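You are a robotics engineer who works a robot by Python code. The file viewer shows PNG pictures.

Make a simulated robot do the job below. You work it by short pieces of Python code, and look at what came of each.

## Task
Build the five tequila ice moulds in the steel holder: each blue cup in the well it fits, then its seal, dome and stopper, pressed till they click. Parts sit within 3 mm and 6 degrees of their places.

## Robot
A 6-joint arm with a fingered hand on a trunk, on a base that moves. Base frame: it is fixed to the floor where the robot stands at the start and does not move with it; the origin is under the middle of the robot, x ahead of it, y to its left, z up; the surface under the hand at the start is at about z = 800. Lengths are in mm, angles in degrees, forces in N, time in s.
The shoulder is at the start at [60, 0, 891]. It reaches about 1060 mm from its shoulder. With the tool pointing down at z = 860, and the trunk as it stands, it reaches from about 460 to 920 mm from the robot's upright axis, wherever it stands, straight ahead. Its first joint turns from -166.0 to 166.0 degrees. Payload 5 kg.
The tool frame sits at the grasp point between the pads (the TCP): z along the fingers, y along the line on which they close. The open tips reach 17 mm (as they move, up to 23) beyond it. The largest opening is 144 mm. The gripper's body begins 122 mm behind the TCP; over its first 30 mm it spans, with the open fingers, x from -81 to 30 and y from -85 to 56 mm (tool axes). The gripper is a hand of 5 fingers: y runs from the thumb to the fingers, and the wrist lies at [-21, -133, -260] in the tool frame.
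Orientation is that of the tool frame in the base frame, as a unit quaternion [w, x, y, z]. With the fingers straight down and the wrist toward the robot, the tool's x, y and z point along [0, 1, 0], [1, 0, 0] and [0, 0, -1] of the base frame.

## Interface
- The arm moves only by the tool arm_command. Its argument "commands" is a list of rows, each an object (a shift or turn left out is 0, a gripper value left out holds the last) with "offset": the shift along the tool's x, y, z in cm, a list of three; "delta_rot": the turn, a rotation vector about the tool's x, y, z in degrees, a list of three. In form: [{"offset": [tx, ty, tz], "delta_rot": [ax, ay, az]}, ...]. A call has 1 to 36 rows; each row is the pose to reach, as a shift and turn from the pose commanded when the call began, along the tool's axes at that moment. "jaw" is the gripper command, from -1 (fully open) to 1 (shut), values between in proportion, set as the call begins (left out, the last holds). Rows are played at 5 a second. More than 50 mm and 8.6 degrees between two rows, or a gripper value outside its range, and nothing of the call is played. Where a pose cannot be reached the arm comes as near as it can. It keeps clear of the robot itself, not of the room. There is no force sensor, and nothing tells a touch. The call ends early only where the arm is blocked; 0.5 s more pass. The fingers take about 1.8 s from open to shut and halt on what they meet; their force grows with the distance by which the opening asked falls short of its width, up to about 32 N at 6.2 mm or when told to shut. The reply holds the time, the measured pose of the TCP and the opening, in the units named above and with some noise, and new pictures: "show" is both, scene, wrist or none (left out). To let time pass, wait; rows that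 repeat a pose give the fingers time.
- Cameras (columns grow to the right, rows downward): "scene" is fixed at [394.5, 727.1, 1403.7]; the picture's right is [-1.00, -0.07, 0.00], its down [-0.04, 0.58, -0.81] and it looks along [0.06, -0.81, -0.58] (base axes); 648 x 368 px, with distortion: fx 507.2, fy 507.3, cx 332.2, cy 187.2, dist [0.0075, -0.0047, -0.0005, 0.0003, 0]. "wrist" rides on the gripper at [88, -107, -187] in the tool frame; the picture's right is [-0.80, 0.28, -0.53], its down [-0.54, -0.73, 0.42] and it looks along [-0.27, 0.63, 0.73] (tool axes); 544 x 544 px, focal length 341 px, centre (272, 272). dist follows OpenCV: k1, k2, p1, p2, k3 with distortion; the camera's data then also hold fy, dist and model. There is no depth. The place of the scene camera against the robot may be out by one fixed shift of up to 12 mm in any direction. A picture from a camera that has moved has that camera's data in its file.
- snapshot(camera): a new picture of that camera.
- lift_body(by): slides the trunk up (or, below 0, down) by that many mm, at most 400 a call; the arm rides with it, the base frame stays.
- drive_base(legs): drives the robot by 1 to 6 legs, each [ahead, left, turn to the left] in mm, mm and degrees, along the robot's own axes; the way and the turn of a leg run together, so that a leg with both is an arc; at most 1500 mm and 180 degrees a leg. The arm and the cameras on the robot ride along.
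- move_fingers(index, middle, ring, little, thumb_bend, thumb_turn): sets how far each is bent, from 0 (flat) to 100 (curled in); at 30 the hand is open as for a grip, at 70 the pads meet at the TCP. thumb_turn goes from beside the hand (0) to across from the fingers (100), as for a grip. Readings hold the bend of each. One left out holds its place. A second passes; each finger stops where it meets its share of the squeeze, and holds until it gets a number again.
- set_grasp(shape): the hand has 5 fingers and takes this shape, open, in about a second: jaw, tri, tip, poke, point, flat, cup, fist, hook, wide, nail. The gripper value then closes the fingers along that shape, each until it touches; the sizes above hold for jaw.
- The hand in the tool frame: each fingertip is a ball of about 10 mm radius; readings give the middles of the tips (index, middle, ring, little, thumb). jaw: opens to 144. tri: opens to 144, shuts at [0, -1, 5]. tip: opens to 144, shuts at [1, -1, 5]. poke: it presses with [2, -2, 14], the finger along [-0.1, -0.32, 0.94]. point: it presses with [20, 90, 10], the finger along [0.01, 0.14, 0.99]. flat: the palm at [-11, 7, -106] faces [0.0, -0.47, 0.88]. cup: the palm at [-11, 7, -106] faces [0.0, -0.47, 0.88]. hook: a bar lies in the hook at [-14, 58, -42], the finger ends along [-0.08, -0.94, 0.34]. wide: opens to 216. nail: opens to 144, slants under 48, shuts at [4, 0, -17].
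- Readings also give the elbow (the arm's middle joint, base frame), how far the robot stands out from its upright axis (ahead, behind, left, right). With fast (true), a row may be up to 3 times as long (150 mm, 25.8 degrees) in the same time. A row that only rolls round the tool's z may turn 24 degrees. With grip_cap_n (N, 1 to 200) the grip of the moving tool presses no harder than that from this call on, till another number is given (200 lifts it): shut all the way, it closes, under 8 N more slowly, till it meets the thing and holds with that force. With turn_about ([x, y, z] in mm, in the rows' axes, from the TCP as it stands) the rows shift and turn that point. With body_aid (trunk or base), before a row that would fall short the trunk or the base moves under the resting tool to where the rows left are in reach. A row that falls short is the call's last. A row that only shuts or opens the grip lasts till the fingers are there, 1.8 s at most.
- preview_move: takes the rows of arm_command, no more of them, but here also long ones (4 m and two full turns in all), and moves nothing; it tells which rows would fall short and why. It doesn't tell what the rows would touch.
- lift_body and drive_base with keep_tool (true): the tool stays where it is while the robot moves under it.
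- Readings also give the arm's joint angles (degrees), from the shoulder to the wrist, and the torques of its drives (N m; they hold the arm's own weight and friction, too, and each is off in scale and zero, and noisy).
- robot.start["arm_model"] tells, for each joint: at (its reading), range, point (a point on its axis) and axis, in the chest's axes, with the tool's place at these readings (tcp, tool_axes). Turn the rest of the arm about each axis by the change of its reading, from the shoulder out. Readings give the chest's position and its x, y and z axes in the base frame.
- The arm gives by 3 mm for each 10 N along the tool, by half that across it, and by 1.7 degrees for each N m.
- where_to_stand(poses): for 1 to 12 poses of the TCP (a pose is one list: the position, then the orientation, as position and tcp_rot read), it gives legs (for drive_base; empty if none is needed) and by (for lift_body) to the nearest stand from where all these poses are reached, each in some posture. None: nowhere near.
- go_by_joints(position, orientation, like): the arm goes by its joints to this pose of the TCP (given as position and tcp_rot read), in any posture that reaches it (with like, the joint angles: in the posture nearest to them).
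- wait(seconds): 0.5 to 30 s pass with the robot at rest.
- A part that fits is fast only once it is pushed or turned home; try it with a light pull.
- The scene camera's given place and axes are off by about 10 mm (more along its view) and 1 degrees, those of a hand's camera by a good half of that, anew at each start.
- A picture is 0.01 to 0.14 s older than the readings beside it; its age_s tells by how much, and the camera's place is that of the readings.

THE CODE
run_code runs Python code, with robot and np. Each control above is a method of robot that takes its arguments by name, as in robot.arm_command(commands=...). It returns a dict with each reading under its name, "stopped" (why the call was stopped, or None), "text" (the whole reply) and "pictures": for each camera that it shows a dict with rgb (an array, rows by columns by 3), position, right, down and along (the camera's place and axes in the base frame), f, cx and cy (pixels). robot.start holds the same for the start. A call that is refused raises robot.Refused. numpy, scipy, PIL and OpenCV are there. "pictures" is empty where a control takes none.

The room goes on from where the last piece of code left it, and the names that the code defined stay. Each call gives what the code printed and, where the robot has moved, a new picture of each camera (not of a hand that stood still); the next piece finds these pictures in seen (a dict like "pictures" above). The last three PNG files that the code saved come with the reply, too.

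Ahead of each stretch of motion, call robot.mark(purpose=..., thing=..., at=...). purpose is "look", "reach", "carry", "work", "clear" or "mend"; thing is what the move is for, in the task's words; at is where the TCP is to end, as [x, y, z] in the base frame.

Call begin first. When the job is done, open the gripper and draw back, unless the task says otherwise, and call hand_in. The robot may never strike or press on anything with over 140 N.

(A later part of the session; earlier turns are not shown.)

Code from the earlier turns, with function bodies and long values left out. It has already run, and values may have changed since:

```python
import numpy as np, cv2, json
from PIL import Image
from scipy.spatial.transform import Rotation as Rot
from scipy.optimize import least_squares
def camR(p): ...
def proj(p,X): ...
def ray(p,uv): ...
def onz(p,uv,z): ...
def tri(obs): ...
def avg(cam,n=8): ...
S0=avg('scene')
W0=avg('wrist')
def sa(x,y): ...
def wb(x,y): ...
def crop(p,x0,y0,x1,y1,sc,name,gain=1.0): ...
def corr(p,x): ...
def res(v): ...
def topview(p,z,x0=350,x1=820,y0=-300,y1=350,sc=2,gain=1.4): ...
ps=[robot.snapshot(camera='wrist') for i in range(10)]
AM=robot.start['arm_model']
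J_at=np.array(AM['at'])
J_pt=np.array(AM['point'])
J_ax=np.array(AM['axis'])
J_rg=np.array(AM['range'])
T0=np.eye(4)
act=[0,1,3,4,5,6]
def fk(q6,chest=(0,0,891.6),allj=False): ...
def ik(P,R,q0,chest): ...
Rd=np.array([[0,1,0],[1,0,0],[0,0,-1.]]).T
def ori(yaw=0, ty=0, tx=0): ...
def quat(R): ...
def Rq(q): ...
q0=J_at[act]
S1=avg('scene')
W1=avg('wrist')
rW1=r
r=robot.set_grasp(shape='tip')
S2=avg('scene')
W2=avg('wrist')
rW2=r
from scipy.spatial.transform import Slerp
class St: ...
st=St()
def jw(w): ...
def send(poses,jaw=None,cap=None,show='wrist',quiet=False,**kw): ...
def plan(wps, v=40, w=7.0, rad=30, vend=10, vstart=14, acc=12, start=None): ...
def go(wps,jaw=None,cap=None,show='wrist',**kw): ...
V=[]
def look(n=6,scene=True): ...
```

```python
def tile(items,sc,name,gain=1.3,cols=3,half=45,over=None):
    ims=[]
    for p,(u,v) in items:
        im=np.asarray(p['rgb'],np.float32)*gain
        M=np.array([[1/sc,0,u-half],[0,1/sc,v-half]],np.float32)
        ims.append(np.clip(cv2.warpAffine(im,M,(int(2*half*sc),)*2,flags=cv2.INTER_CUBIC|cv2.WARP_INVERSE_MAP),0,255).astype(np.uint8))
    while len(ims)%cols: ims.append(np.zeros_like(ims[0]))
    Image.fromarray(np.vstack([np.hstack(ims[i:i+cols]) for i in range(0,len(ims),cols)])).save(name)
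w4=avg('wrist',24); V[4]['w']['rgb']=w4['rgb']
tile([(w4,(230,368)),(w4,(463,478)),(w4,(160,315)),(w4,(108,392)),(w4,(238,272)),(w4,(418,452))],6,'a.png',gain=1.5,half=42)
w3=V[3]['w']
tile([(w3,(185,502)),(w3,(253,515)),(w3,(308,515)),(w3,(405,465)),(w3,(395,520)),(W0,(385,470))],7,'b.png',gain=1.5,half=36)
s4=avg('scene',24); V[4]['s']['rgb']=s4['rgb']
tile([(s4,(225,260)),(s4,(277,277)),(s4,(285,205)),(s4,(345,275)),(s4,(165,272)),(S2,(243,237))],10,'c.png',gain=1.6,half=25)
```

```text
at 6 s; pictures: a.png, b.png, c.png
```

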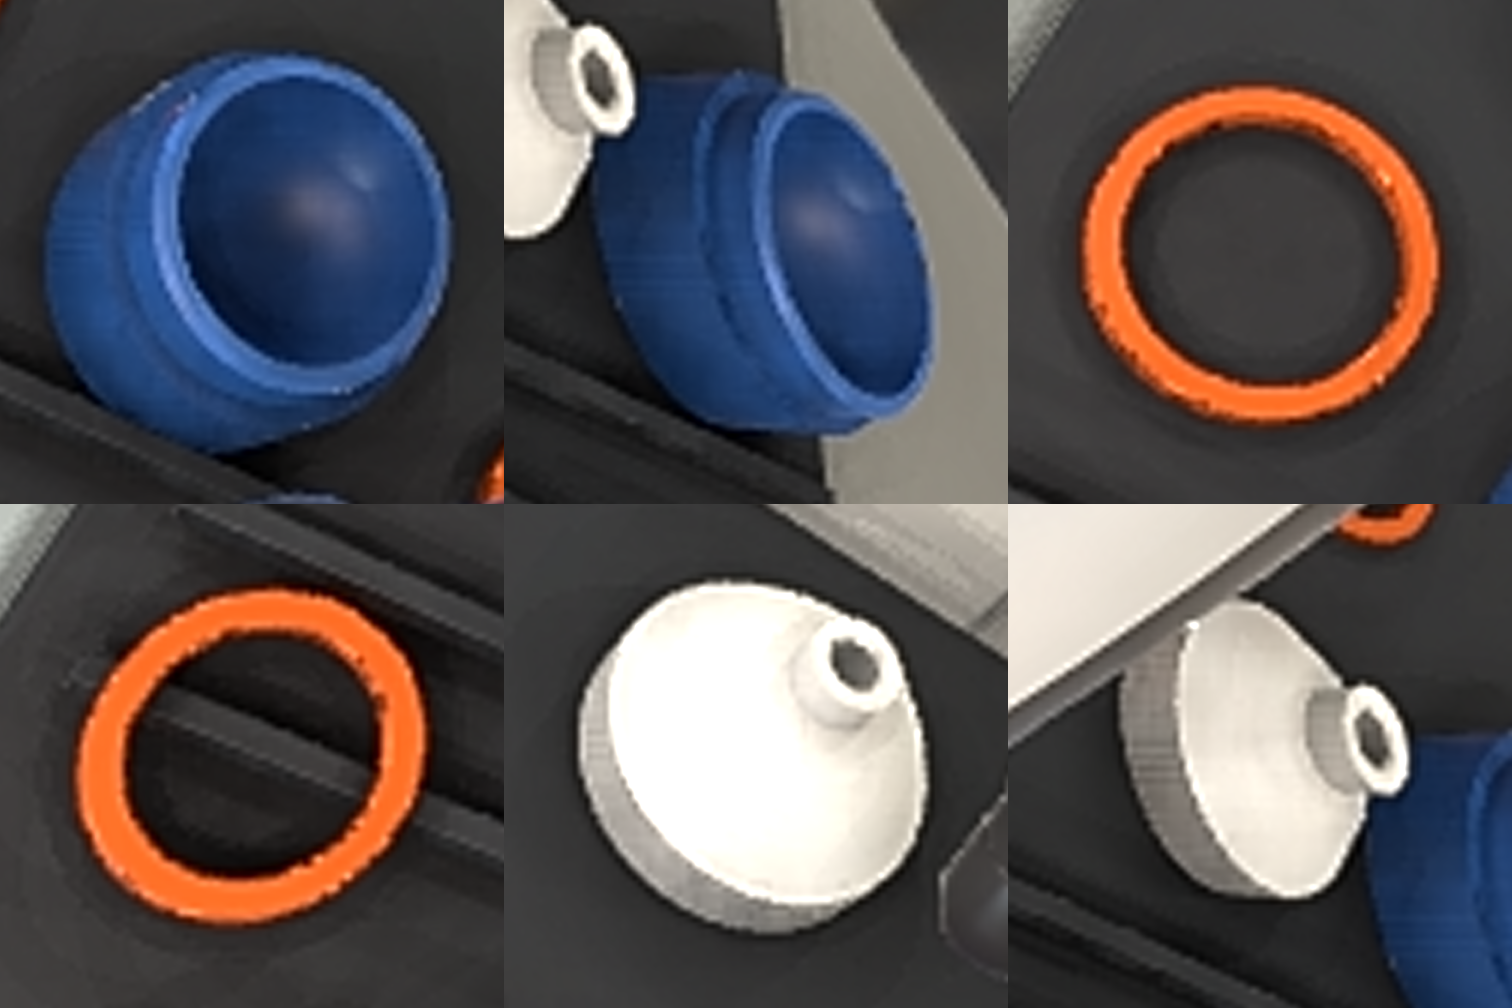

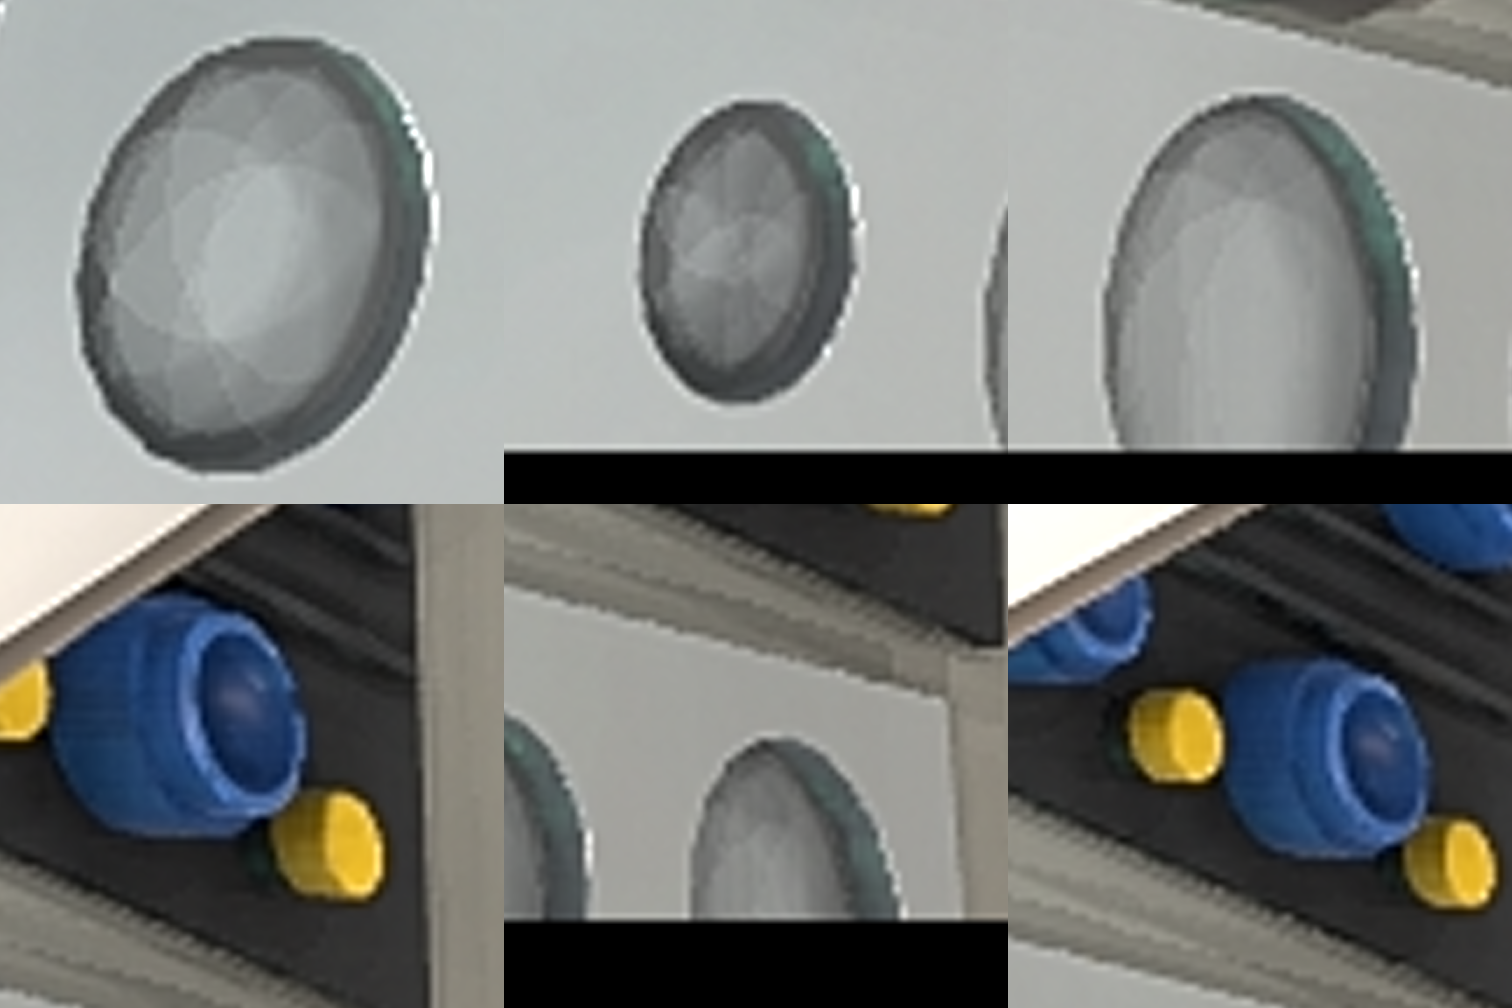

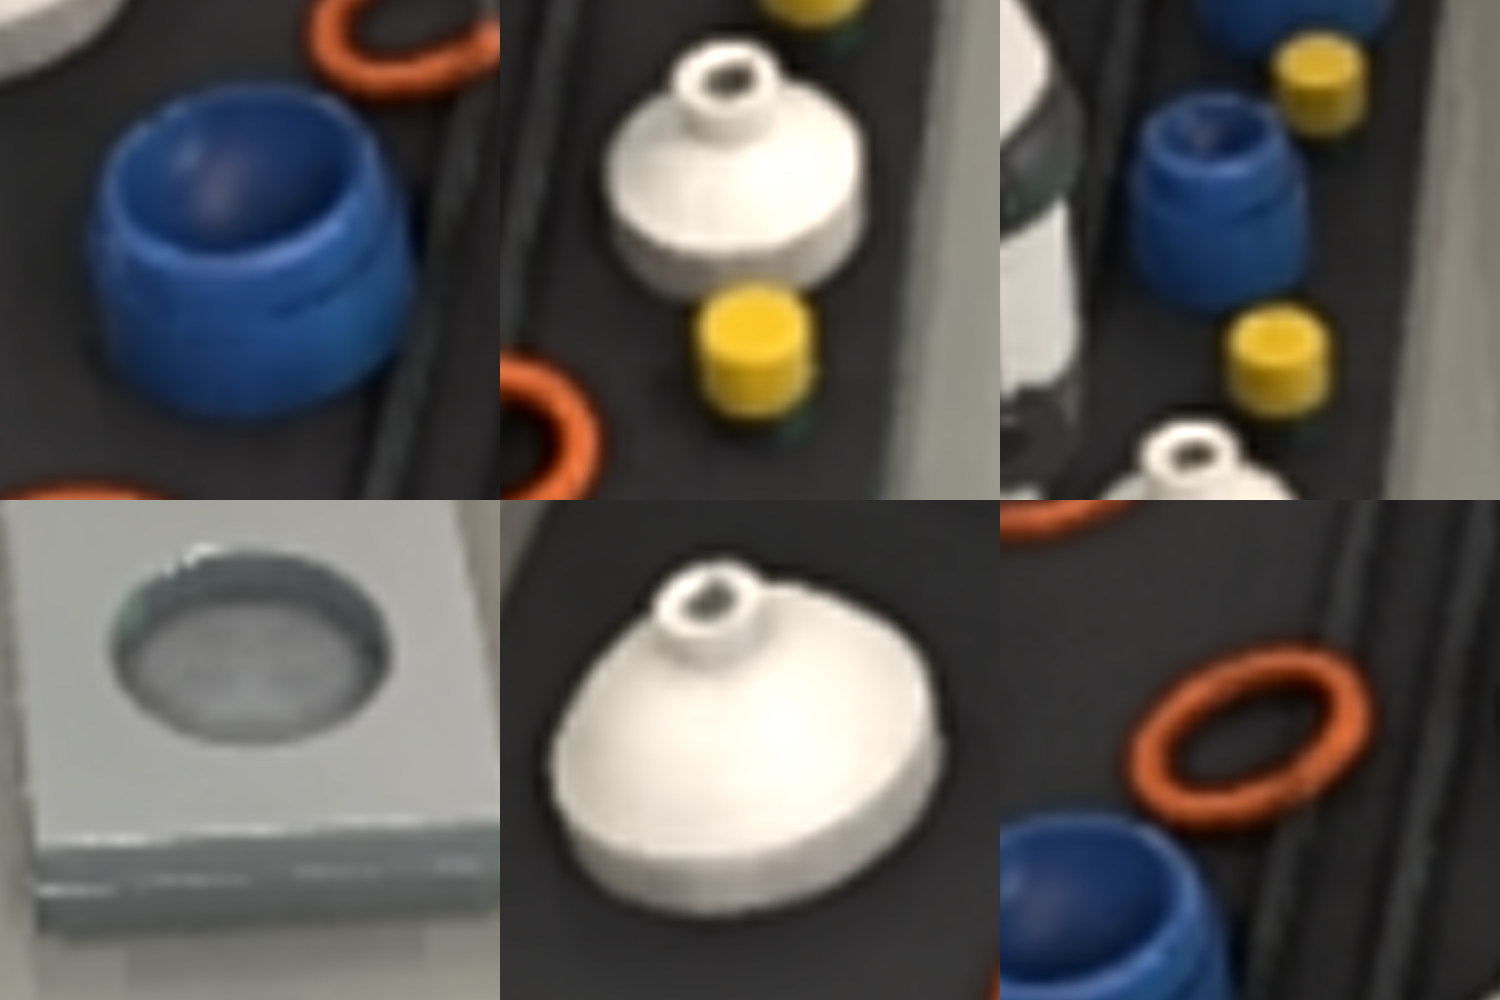

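```python
lib=r'''
from scipy.ndimage import map_coordinates, gaussian_filter1d
from scipy.spatial import ConvexHull
from scipy.sparse import lil_matrix
P_={}   # all parameters by name
PR={}   # priors name->(value,sigma)
def setp(n,v,s=None):
    P_[n]=float(v)
    if s is not None: PR[n]=(float(v),s)
OB={}
def addobj(n,kind,k,x,y,z,tilt=False):
    OB[n]=dict(kind=kind,k=k)
    setp(n+'.x',x,20);setp(n+'.y',y,20);setp(n+'.z',z,20);setp(n+'.a',0,20);setp(n+'.b',0,20)
def profile(n,P):
    o=OB[n];k=str(o['k']);kind=o['kind']
    if kind=='cup':
        R=P['cR'+k];H=P['cH'+k];rn=R-P['c_sh'];hs=H-P['c_nh']
        return [(R,0),(R,hs),(rn,hs),(rn,H-P['c_ch']),(rn-P['c_cr'],H),(R-P['c_in'],H)],[(0,1),(2,3),(3,4)],[(5,+1,'lum',None)]
    if kind=='ring':
        R=P['rR'+k];h=P['r_h'];ri=R-P['r_w']
        return [(R,0),(R,h),(ri,0),(ri,h)],[(0,1)],[]
    if kind=='dome':
        R=P['dR'+k];H=P['dH'+k];hk=P['d_hk'];rs=P['d_rs'];hc=H-P['d_hs']
        return [(R,0),(R,hk),((R+rs)/2+P['d_b']*(R-rs),(hk+hc)/2),(rs,hc),(rs,H),(P['d_rh'],H)],[(0,1),(1,2),(2,3),(3,4)],[(5,+1,'lum',None)]
    if kind=='stop':
        return [(P['s_R'],-P['s_h']),(P['s_R'],0)],[(0,1)],[]
    if kind=='well':
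        return [(P['wR'+k],0)],[],[(0,+1,'lum',None)]
def opose(n,P):
    z=P[n+'.z'] if not OB[n].get('on') else P[OB[n]['on']]
    return np.array([P[n+'.x'],P[n+'.y'],z]),Rot.from_rotvec(np.radians([P[n+'.a'],P[n+'.b'],0])).as_matrix()
def opts(n,P,i0,i1,t,th):
    pr=np.array(profile(n,P)[0]); rz=pr[i0]*(1-t)[:,None]+pr[i1]*t[:,None]
    c,R=opose(n,P)
    return np.c_[rz[:,0]*np.cos(th),rz[:,0]*np.sin(th),rz[:,1]]@R.T+c
def chan(p,c):
    key='_'+c
    if key not in p:
        im=np.asarray(p['rgb'],np.float32);R,G,B=im[...,0],im[...,1],im[...,2]
        p[key]={'cup':B-R,'ring':R-B,'stop':(R+G)/2-B,'dome':im.min(2),'lum':im.mean(2)}[c]
    return p[key]
THR={'cup':7,'ring':18,'stop':14,'dome':14,'lum':5}
def search(img,uv,nrm,sign,rng,thr):
    s=np.arange(-rng-1.5,rng+1.51,.25)
    xy=uv[:,None,:]+nrm[:,None,:]*s[None,:,None]
    tg=np.c_[-nrm[:,1],nrm[:,0]]
    pf=sum(map_coordinates(img,[xy[...,1]+d*tg[:,1:2],xy[...,0]+d*tg[:,0:1]],order=1,mode='nearest') for d in(-.6,0,.6))/3
    g=gaussian_filter1d(pf,2.0,axis=1,order=1)*4*sign
    gi=g[:,5:-5]; j=gi.argmax(1); ok=(j>0)&(j<gi.shape[1]-1); j=j+5; a=np.arange(len(j))
    y0,y1,y2=g[a,j-1],g[a,j],g[a,j+1]
    d=s[j]+.25*.5*(y0-y2)/np.minimum(y0-2*y1+y2,-1e-6)
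    H,W=img.shape
    ok&=(y1>thr)&(uv[:,0]>3)&(uv[:,0]<W-4)&(uv[:,1]>3)&(uv[:,1]<H-4)
    return d,ok
def hulldist(pts,eq): return (pts@eq[:,:2].T+eq[:,2]).max(1)
def samples(n,P,cam,N=64):
    pr,pieces,inner=profile(n,P); th=np.arange(N)*2*np.pi/N; one=np.ones(N,int); kind=OB[n]['kind']
    C=[proj(cam,opts(n,P,one*i,one*i,np.zeros(N),th)) for i in range(len(pr))]
    def nr(i):
        t=np.roll(C[i],-1,0)-np.roll(C[i],1,0); m=np.c_[t[:,1],-t[:,0]]; m/=np.linalg.norm(m,axis=1)[:,None]+1e-9
        return m*np.sign((m*(C[i]-C[i].mean(0))).sum())
    hs=[ConvexHull(np.vstack([C[a],C[b]])) for a,b in pieces]; out=[]
    for pi,(a,b) in enumerate(pieces):
        h=hs[pi]; pts=h.points; L=[]
        for v in h.vertices:
            i=(a,b)[v//N]; L.append((i,i,0,th[v%N],*pts[v],*nr(i)[v%N]))
        for (v,w),eq in zip(h.simplices,h.equations):
            if v//N!=w//N:
                if v>w: v,w=w,v
                m=int(np.linalg.norm(pts[v]-pts[w])/2.5)
                for t in (np.arange(m)+.5)/max(m,1):
                    tm=np.angle(np.exp(1j*th[v])+np.exp(1j*th[w-N]))
                    L.append((a,b,t,tm,*(pts[v]*(1-t)+pts[w]*t),*eq[:2]))
        L=np.array(L); keep=np.ones(len(L),bool)
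        for pj,h2 in enumerate(hs):
            if pj!=pi: keep&=hulldist(L[:,4:6],h2.equations)>-0.1
        out.append((L[keep],-1,kind,1))
    if kind=='ring':
        for i,j in((2,3),(3,2)):
            keep=hulldist(C[i],ConvexHull(C[j]).equations)<0
            out.append((np.c_[one*i,one*i,0*th,th,C[i],-nr(i)][keep],-1,kind,1))
    for i,sg,ch,_ in inner:
        stp=3 if kind=='dome' else 1
        out.append((np.c_[one*i,one*i,0*th,th,C[i],nr(i)][::stp],sg,ch,0))
    return out,hs
HANDPOLY=np.array([(544,236),(400,176),(372,180),(300,250),(298,330),(286,400),(262,440),(290,478),(325,488),(455,402),(544,530)],np.int32)
def handmask(v):
    m=np.zeros((544,544),np.uint8); cv2.fillPoly(m,[HANDPOLY],1); return m
def camof(key,P):
    i,c=key; v=V[i]
    if c=='s': return corr(v['s'],np.array([P['S%d'%j] for j in range(6)]))
    Rt=Rot.from_rotvec(np.radians([P['v%d_%d'%(i,j)] for j in(3,4,5)])).as_matrix()@v['Rm']; Pt=v['Pm']+np.array([P['v%d_%d'%(i,j)] for j in range(3)])
    return wcam(Pt,Rt,P)
def wcam(Pt,Rt,P=None):
    P=P or P_
    R=Rot.from_rotvec(np.radians([P['H%d'%j] for j in(3,4,5)])).as_matrix()@RC0@Rt.T
    return dict(position=Pt+Rt@(PC0+np.array([P['H%d'%j] for j in range(3)])),right=R[0],down=R[1],along=R[2],f=341.2,cx=272.0+P['wc'],cy=272.0+P['wc'])
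def prepview(i):
    v=V[i]; w=v['w']; Rt1=camR(w).T@RC0; Pt1=w['position']-Rt1@PC0
    r=v['r'] or robot.start
    v['Rm']=Rot.from_matrix([Rt1,Rq(r['tcp_rot'])]).mean().as_matrix(); v['Pm']=(Pt1+np.array(r['position']))/2
    for j in range(6): setp('v%d_%d'%(i,j),0,.6 if j<3 else .1)
def observe(n,key,rng,others=True,maskf=None):
    cam=camof(key,P_); img=V[key[0]][key[1]]; c,_=opose(n,P_)
    if (c-cam['position'])@cam['along']<60: return None
    u=proj(cam,c)[0]; H,W=img['rgb'].shape[:2]
    if not(-40<u[0]<W+40 and -40<u[1]<H+40): return None
    out,hs=samples(n,P_,cam,N=64 if key[1]=='w' else 40); Ls=[]
    hm=handmask(V[key[0]]) if key[1]=='w' else None
    for L,sg,ch,sil in out:
        if not len(L): continue
        uv=proj(cam,opts(n,P_,L[:,0].astype(int),L[:,1].astype(int),L[:,2],L[:,3]))
        d,ok=search(chan(img,ch),uv,L[:,6:8],sg,rng,THR[ch])
        if hm is not None: ok&=hm[np.clip(uv[:,1].astype(int),0,543),np.clip(uv[:,0].astype(int),0,543)]==0
        if maskf is not None: ok&=maskf(key,uv)
        kind=OB[n]['kind']
        if kind=='cup' and not sil: ok&=map_coordinates(chan(img,'cup'),[uv[:,1],uv[:,0]],order=1)>15
        if kind=='dome':
            q=uv+L[:,6:8]*(d+(-1.5 if sil else 1.2))[:,None]; ok&=map_coordinates(chan(img,'dome'),[q[:,1],q[:,0]],order=1)>70
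        L=L.copy(); L[:,4:6]=uv+L[:,6:8]*d[:,None]; Ls.append(np.c_[L,np.full(len(L),sil)][ok])
    L=np.vstack(Ls)
    return (n,key,L) if len(L)>=12 else None
def ores(ob,P,cam=None):
    n,key,L=ob; cam=cam or camof(key,P)
    uv=proj(cam,opts(n,P,L[:,0].astype(int),L[:,1].astype(int),L[:,2],L[:,3]))
    return ((uv-L[:,4:6])*L[:,6:8]).sum(1)+L[:,8]*P['e_'+key[1]+OB[n]['kind']]
class Track(dict):
    def __init__(s,d): super().__init__(d); s.used=set()
    def __getitem__(s,k): s.used.add(k); return dict.__getitem__(s,k)
def solve(blocks,free,iters=4,c=0.5,verbose=False):
    # blocks: (function P->residual px, sigma)
    free=list(free); ix={k:i for i,k in enumerate(free)}; deps=[]
    for f,sg in blocks:
        T=Track(P_); f(T); deps.append([k for k in T.used if k in ix])
    for it in range(iters):
        A=np.zeros((len(free),)*2); b=np.zeros(len(free)); al=[]
        for (f,sg),dp in zip(blocks,deps):
            r=f(P_); al.append(r)
            if not dp: continue
            J=np.zeros((len(r),len(dp)))
            for j,k in enumerate(dp):
                P_[k]+=1e-3; J[:,j]=(f(P_)-r)/1e-3; P_[k]-=1e-3
            w=1/(1+(r/c)**2)/sg**2; ii=[ix[k] for k in dp]
            A[np.ix_(ii,ii)]+=J.T@(J*w[:,None]); b[ii]+=J.T@(w*r)
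        for k in free:
            if k in PR: A[ix[k],ix[k]]+=1/PR[k][1]**2; b[ix[k]]+=(P_[k]-PR[k][0])/PR[k][1]**2
        dx=-np.linalg.solve(A+1e-9*np.eye(len(b)),b)
        for k in free: P_[k]+=dx[ix[k]]
    al=np.concatenate(al)
    if verbose: print('n',len(al),'med',np.median(abs(al)).round(3))
    return dict(zip(free,np.sqrt(np.diag(np.linalg.inv(A+1e-9*np.eye(len(b)))))))
def oblock(ob): return (lambda P,ob=ob: ores(ob,P),0.6)
def overlay(key,names,box,sc,gain=1.3,obs=(),tips=True,extra=()):
    x0,y0,x1,y1=box; img=V[key[0]][key[1]]; cam=camof(key,P_)
    M=np.array([[1/sc,0,x0],[0,1/sc,y0]],np.float32)
    im=np.clip(cv2.warpAffine(np.asarray(img['rgb'],np.float32)*gain,M,(int((x1-x0)*sc),int((y1-y0)*sc)),flags=cv2.INTER_CUBIC|cv2.WARP_INVERSE_MAP),0,255).astype(np.uint8)
    def dot(uv,col,r=1):
        for u in uv:
            if abs(u).max()<5000: cv2.circle(im,(int(round((u[0]-x0)*sc)),int(round((u[1]-y0)*sc))),r,col,-1)
    for n in names:
        if (opose(n,P_)[0]-cam['position'])@cam['along']<60: continue
        for L,sg,ch,sil in samples(n,P_,cam)[0]: dot(L[:,4:6],(0,255,0))
    for ob in obs:
        if ob and ob[1]==key: dot(ob[2][:,4:6],(255,0,255))
    if tips:
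        v=V[key[0]]; r=v['r'] or robot.start; i=key[0]
        Rt=Rot.from_rotvec(np.radians([P_['v%d_%d'%(i,j)] for j in(3,4,5)])).as_matrix()@v['Rm']; Pt=v['Pm']+np.array([P_['v%d_%d'%(i,j)] for j in range(3)])
        for t in (r['fingertips'][0],r['fingertips'][4]):
            X=Pt+Rt@np.array(t); d=X-cam['position']; d/=np.linalg.norm(d); a=np.cross(d,[0,0,1]); a/=np.linalg.norm(a); b=np.cross(d,a); th=np.arange(32)*np.pi/16
            dot(proj(cam,X+10*(np.outer(np.cos(th),a)+np.outer(np.sin(th),b))),(0,255,255))
    for X in extra: dot(proj(cam,X),(255,255,0))
    return im
def save(im,n): Image.fromarray(im).save(n)
'''
open('lib.py','w').write(lib); exec(lib)
V[1]['r']={k:v for k,v in rW1.items() if k!='pictures'};V[2]['r']={k:v for k,v in rW2.items() if k!='pictures'}
RC0=Rot.from_matrix([camR(v['w'])@Rq((v['r'] or robot.start)['tcp_rot']) for v in V]).mean().as_matrix()
print(RC0, [Rq((v['r'] or robot.start)['tcp_rot']).T@(v['w']['position']-(v['r'] or robot.start)['position']) for v in V])
PC0=np.array([88,-107,-187.])
for j in range(6): setp('S%d'%j,0,12 if j<3 else .8); setp('H%d'%j,0,4 if j<3 else .5)
setp('wc',0,.5)
for i in range(5): prepview(i)
PT={'matNL':{(0,'s'):sa(70,933),(0,'w'):wb(343,98),(2,'w'):(651,555),(3,'w'):(540,501),(4,'w'):(457,484)},
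'matNR':{(0,'s'):sa(940,947),(0,'w'):wb(104,690),(2,'w'):(531,859),(3,'w'):(308,919)},
'matFR':{(0,'s'):sa(1033,147),(0,'w'):wb(1057,1107),(2,'w'):(1059,1126),(3,'w'):(1077,1261)},
'ringA':{(0,'s'):sa(530,833),(0,'w'):wb(333,395),(2,'w'):(651,712),(3,'w'):(518,707),(4,'w'):(401,789)},
'ringB':{(0,'s'):sa(750,839),(0,'w'):wb(265,551),(2,'w'):(616,789),(3,'w'):(451,815),(4,'w'):(271,980)},
'domeA':{(0,'s'):sa(306,635),(0,'w'):wb(528,258),(3,'w'):(673,611),(4,'w'):(637,642)},
'domeB':{(0,'s'):sa(876,651),(0,'w'):wb(414,704),(2,'w'):(702,871),(3,'w'):(566,935),(4,'w'):(446,1186)},
'domeC':{(0,'s'):sa(897,479),(4,'w'):(725,1278)},
'domeD':{(0,'s'):sa(706,210),(4,'w'):(1093,1125)},
'well2':{(0,'s'):sa(1207,537),(0,'w'):wb(504,1145),(3,'w'):(631,1288)},
'holdFL':{(0,'s'):sa(1066,163),(0,'w'):wb(1030,1132),(2,'w'):(1045,1134),(3,'w'):(1056,1279)},
'tile1':{(2,'w'):(717,411),(3,'w'):(602,293),(4,'w'):(522,163)},
'tile2':{(2,'w'):(1083,398),(3,'w'):(1117,249)},
'tile3':{(3,'w'):(848,483),(4,'w'):(893,455)},
}
for k,d in PT.items():
    for key in d:
        if key[0]>0: d[key]=((d[key][0]+.5)/2.5-.5,(d[key][1]+.5)/2.5-.5)
    X=tri([(camof(key,P_),uv) for key,uv in d.items()])[0]
    for j in range(3): setp(k+'_%d'%j,X[j])
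def pblock(k,key,uv,s=.5): return (lambda P:proj(camof(key,P),[P[k+'_%d'%j] for j in range(3)])[0]-uv,s)
pbl=[pblock(k,key,uv) for k,d in PT.items() for key,uv in d.items()]
pbl.append((lambda P:np.array([P['matNL_2']-P['matNR_2'],P['matFR_2']-P['matNR_2']]),.3))
camfree=['S%d'%j for j in range(6)]+['H%d'%j for j in range(6)]
vf=lambda ii:['v%d_%d'%(i,j) for i in ii for j in range(6)]
ptfree=[k+'_%d'%j for k in PT for j in range(3)]
solve(pbl,camfree+vf(range(5))+ptfree,3,c=20); sg=solve(pbl,camfree+vf(range(5))+ptfree,5,c=1,verbose=True)
print({k:(round(P_[k],2),round(sg[k],2)) for k in camfree})
for k in PT: print(k,np.array([P_[k+'_%d'%j] for j in range(3)]))
save(np.hstack([overlay((4,'w'),[],(200,260,330,470),5,2),overlay((2,'w'),[],(180,230,310,530),3.5,2)]),'a.png')
save(np.vstack([overlay((4,'s'),[],(160,190,290,260),10,2),overlay((2,'s'),[],(275,170,460,225),1300/185,2)[:,:1300]]),'b.png')
```

```text
[[-0.8   0.28 -0.53]
 [-0.54 -0.73  0.42]
 [-0.27  0.63  0.73]] [array([  87.1, -107.7, -185.7]), array([  88.24, -109.24, -186.08]), array([  88.43, -108.29, -187.08]), array([  87.34, -106.64, -187.27]), array([  89.66, -108.58, -184.61])]
n 102 med 0.103
{'S0': (np.float64(15.63), np.float64(5.37)), 'S1': (np.float64(7.65), np.float64(5.42)), 'S2': (np.float64(-2.47), np.float64(4.88)), 'S3': (np.float64(-0.22), np.float64(0.3)), 'S4': (np.float64(0.02), np.float64(0.29)), 'S5': (np.float64(-0.14), np.float64(0.3)), 'H0': (np.float64(-0.62), np.float64(3.8)), 'H1': (np.float64(1.83), np.float64(3.82)), 'H2': (np.float64(-0.43), np.float64(3.82)), 'H3': (np.float64(0.25), np.float64(0.18)), 'H4': (np.float64(-0.04), np.float64(0.18)), 'H5': (np.float64(-0.07), np.float64(0.32))}
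matNL [745.75 243.92 799.8 ]
matNR [482.63 231.55 799.79]
matFR [ 505.79 -219.59  799.79]
ringA [615.25 198.93 803.88]
ringB [544.73 203.18 811.1 ]
domeA [694.53 155.98 842.  ]
domeB [515.09 140.01 831.31]
domeC [522.32  48.18 827.89]
domeD [ 626.95 -115.26  828.97]
well2 [412.3   56.   814.13]
holdFL [ 488.21 -187.32  812.56]
tile1 [760.69 276.15 923.72]
tile2 [ 770.61  118.77 1079.74]
tile3 [745.15 127.81 937.29]
at 6 s; pictures: a.png, b.png
```

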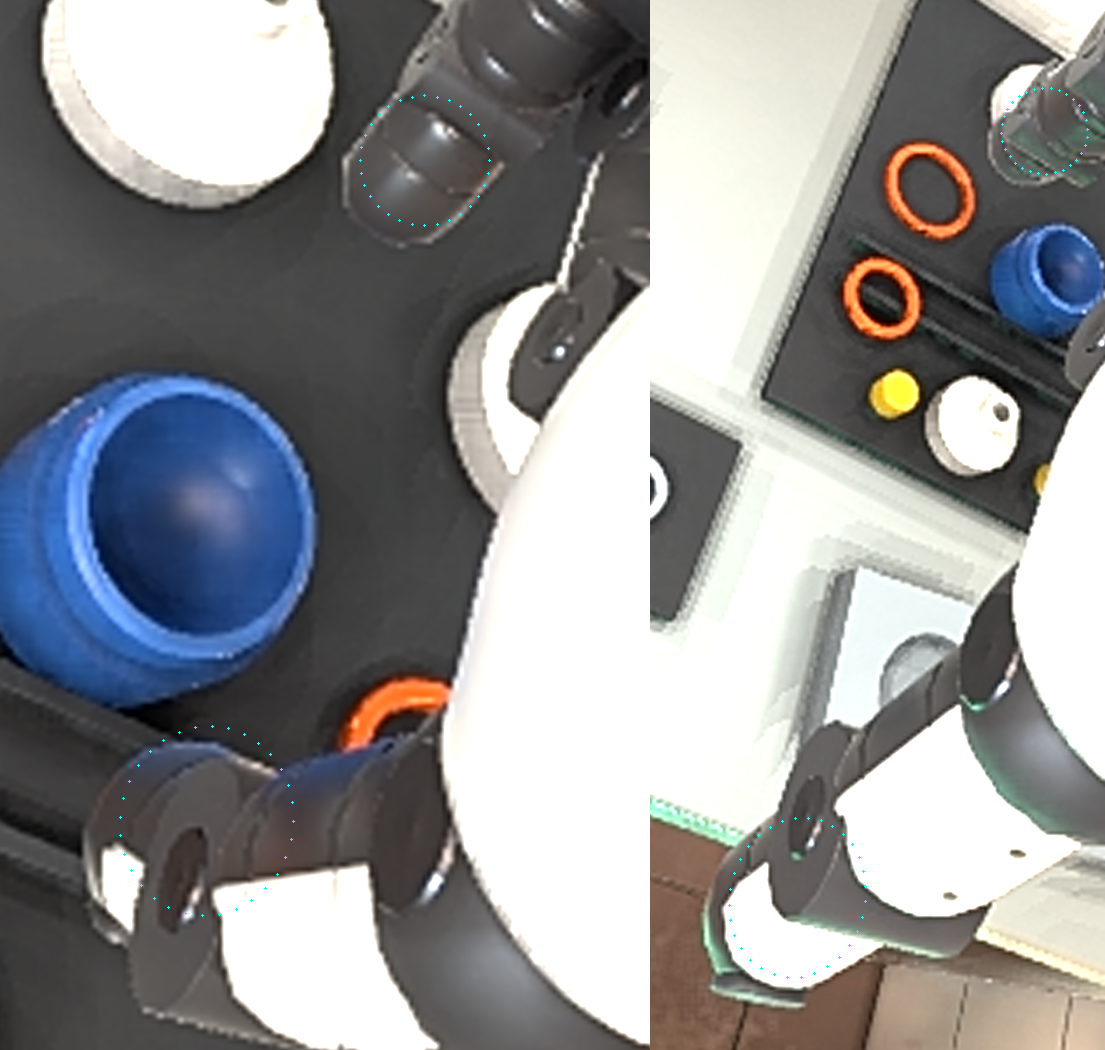

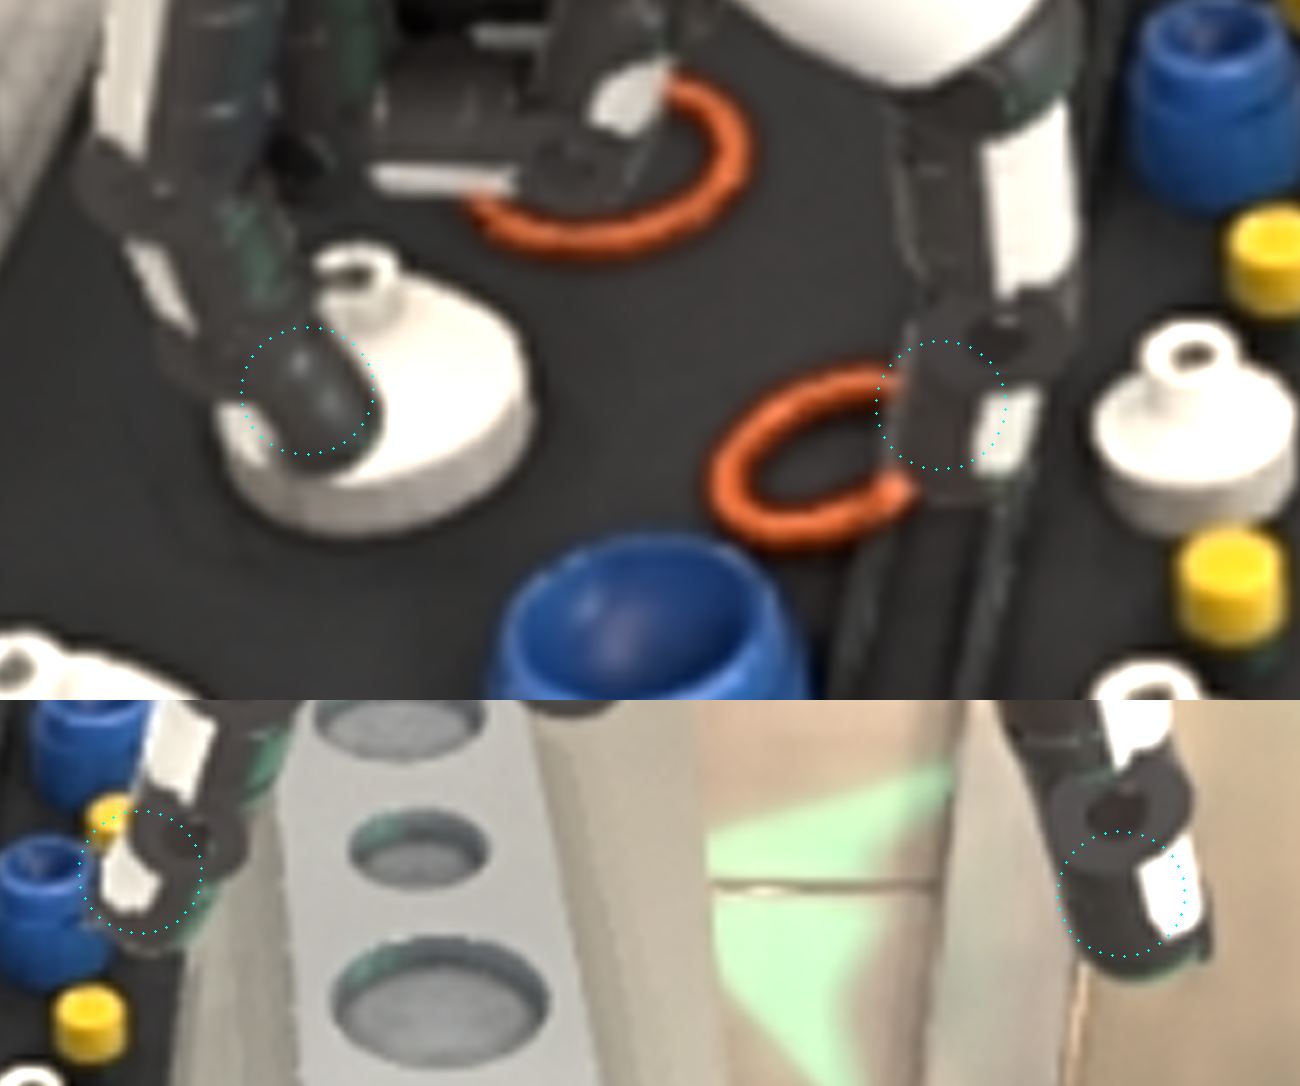

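```python
def tpose(i,P):
    v=V[i]; return v['Pm']+np.array([P['v%d_%d'%(i,j)] for j in range(3)]),Rot.from_rotvec(np.radians([P['v%d_%d'%(i,j)] for j in(3,4,5)])).as_matrix()@v['Rm']
def tipblock(key,f,uv,s):
    t=np.array(V[key[0]]['r']['fingertips'][f])
    def fn(P):
        Pt,Rt=tpose(key[0],P); return proj(camof(key,P),Pt+Rt@t)[0]-uv
    return (fn,s)
tbl=[tipblock((4,'w'),0,(200+405/5,260+183/5),1.2),tipblock((4,'w'),4,(200+173/5,260+845/5),2),
tipblock((2,'w'),0,(180+383/3.5,230+142/3.5),1.2),tipblock((2,'w'),4,(180+125/3.5,230+915/3.5),2.5),
tipblock((4,'s'),0,(160+31.8,190+41.3),.6),tipblock((4,'s'),4,(160+96.5,190+43.2),.6),
tipblock((2,'s'),0,(275+152/7.027,170+188/7.027),.8),tipblock((2,'s'),4,(275+1137/7.027,170+217/7.027),.8)]
solve(pbl+tbl,camfree+vf(range(5))+ptfree,3,c=20); sg=solve(pbl+tbl,camfree+vf(range(5))+ptfree,5,c=1.5,verbose=True)
print({k:(round(float(P_[k]),2),round(float(sg[k]),2)) for k in camfree}); print([f(P_) for f,_ in tbl])
for k in PT: print(k,np.array([P_[k+'_%d'%j] for j in range(3)]))
zm=P_['matNL_2']; setp('zmat',zm,3); setp('zhold',P_['well2_2'],3)
sc_=camof((2,'s'),P_)
for k in range(1,6):
    setp('cR%d'%k,13.5+3*k,3);setp('cH%d'%k,[30,31,33,36,39][k-1],5);setp('rR%d'%k,16+3*k,3);setp('dR%d'%k,16+3*k,3);setp('dH%d'%k,25+3.3*k,5);setp('wR%d'%k,14+3*k,3)
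for n,v,s in(('c_sh',2.8,1),('c_nh',10,2),('c_ch',1.5,.7),('c_cr',1.0,.5),('c_in',6,1),('r_h',4,1.5),('r_w',4.5,1),('d_hk',11,2),('d_rs',7.5,1),('d_hs',9,2),('d_b',.05,.1),('d_rh',4,1),('s_R',9.5,1),('s_h',12,2)): setp(n,v,s)
for c in 'sw':
    for k in('cup','ring','dome','stop','well'): setp('e_'+c+k,0,.2)
def at(uv,z): return onz(sc_,[uv],z)[0][:2]
for k,uv in {4:sa(628,612),5:sa(754,125),3:sa(447,279),1:sa(911,318),2:sa(946,195)}.items():
    addobj('cup%d'%k,'cup',k,*at(uv,zm+P_['cH%d'%k]),zm); OB['cup%d'%k]['on']='zmat'
for k,uv in {5:sa(306,635),4:sa(477,440),3:sa(706,210),2:sa(876,651),1:sa(897,479)}.items():
    addobj('dome%d'%k,'dome',k,*at(uv,zm+P_['dH%d'%k]),zm); OB['dome%d'%k]['on']='zmat'
for k,(uv,dz) in {3:(sa(530,833),0),1:(sa(750,839),7),2:(sa(717,531),5),4:(sa(603,385),0),5:((180+135/5-.4,872/5-.4),0)}.items():
    addobj('ring%d'%k,'ring',k,*at(uv,zm+2+dz),zm+dz)
    if dz==0: OB['ring%d'%k]['on']='zmat'
P_['ring2.b']=14
setp('zstop',zm+21,4)
for k,uv in enumerate([sa(889,775),sa(917,584),sa(941,423),sa(962,286),sa(979,167)]):
    addobj('stop%d'%(k+1),'stop',0,*at(uv,zm+21),zm+21); OB['stop%d'%(k+1)]['on']='zstop'
for k,uv in {3:sa(1228,677),1:sa(1207,537),5:sa(1190,416),2:sa(1175,307),4:(110+1111/5-.4,60+563/5-.4)}.items():
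    addobj('well%d'%k,'well',k,*at(uv,P_['zhold']),P_['zhold']); OB['well%d'%k]['on']='zhold'
save(overlay((2,'s'),OB,(130,140,380,320),6),'a.png');save(overlay((4,'w'),OB,(60,220,510,544),3.3),'b.png');save(overlay((3,'w'),OB,(140,220,450,544),4),'c.png')
```

```text
n 118 med 0.127
{'S0': (14.62, 2.71), 'S1': (5.96, 2.71), 'S2': (-1.09, 2.46), 'S3': (-0.37, 0.23), 'S4': (0.16, 0.22), 'S5': (-0.02, 0.21), 'H0': (-1.3, 1.04), 'H1': (4.8, 0.9), 'H2': (-3.52, 1.31), 'H3': (0.28, 0.16), 'H4': (-0.04, 0.16), 'H5': (0.16, 0.26)}
[array([-0.2 , -0.71]), array([ 0.9 , -0.41]), array([-0.56,  0.5 ]), array([-0.19, -0.46]), array([ 0.61, -0.06]), array([-0.67, -0.36]), array([0.21, 0.39]), array([-0. , -0.3])]
matNL [747.01 243.29 803.88]
matNR [484.96 230.22 803.87]
matFR [ 509.69 -221.31  803.87]
ringA [617.23 198.09 808.04]
ringB [547.   202.12 815.18]
domeA [696.3  155.64 846.15]
domeB [517.68 139.08 835.43]
domeC [525.13  47.78 832.5 ]
domeD [ 629.54 -114.07  834.32]
well2 [415.34  54.75 818.43]
holdFL [ 491.98 -188.85  816.72]
tile1 [762.72 275.8  926.66]
tile2 [ 773.73  118.95 1082.81]
tile3 [749.81 126.91 939.32]
at 6 s; pictures: a.png, b.png, c.png
```

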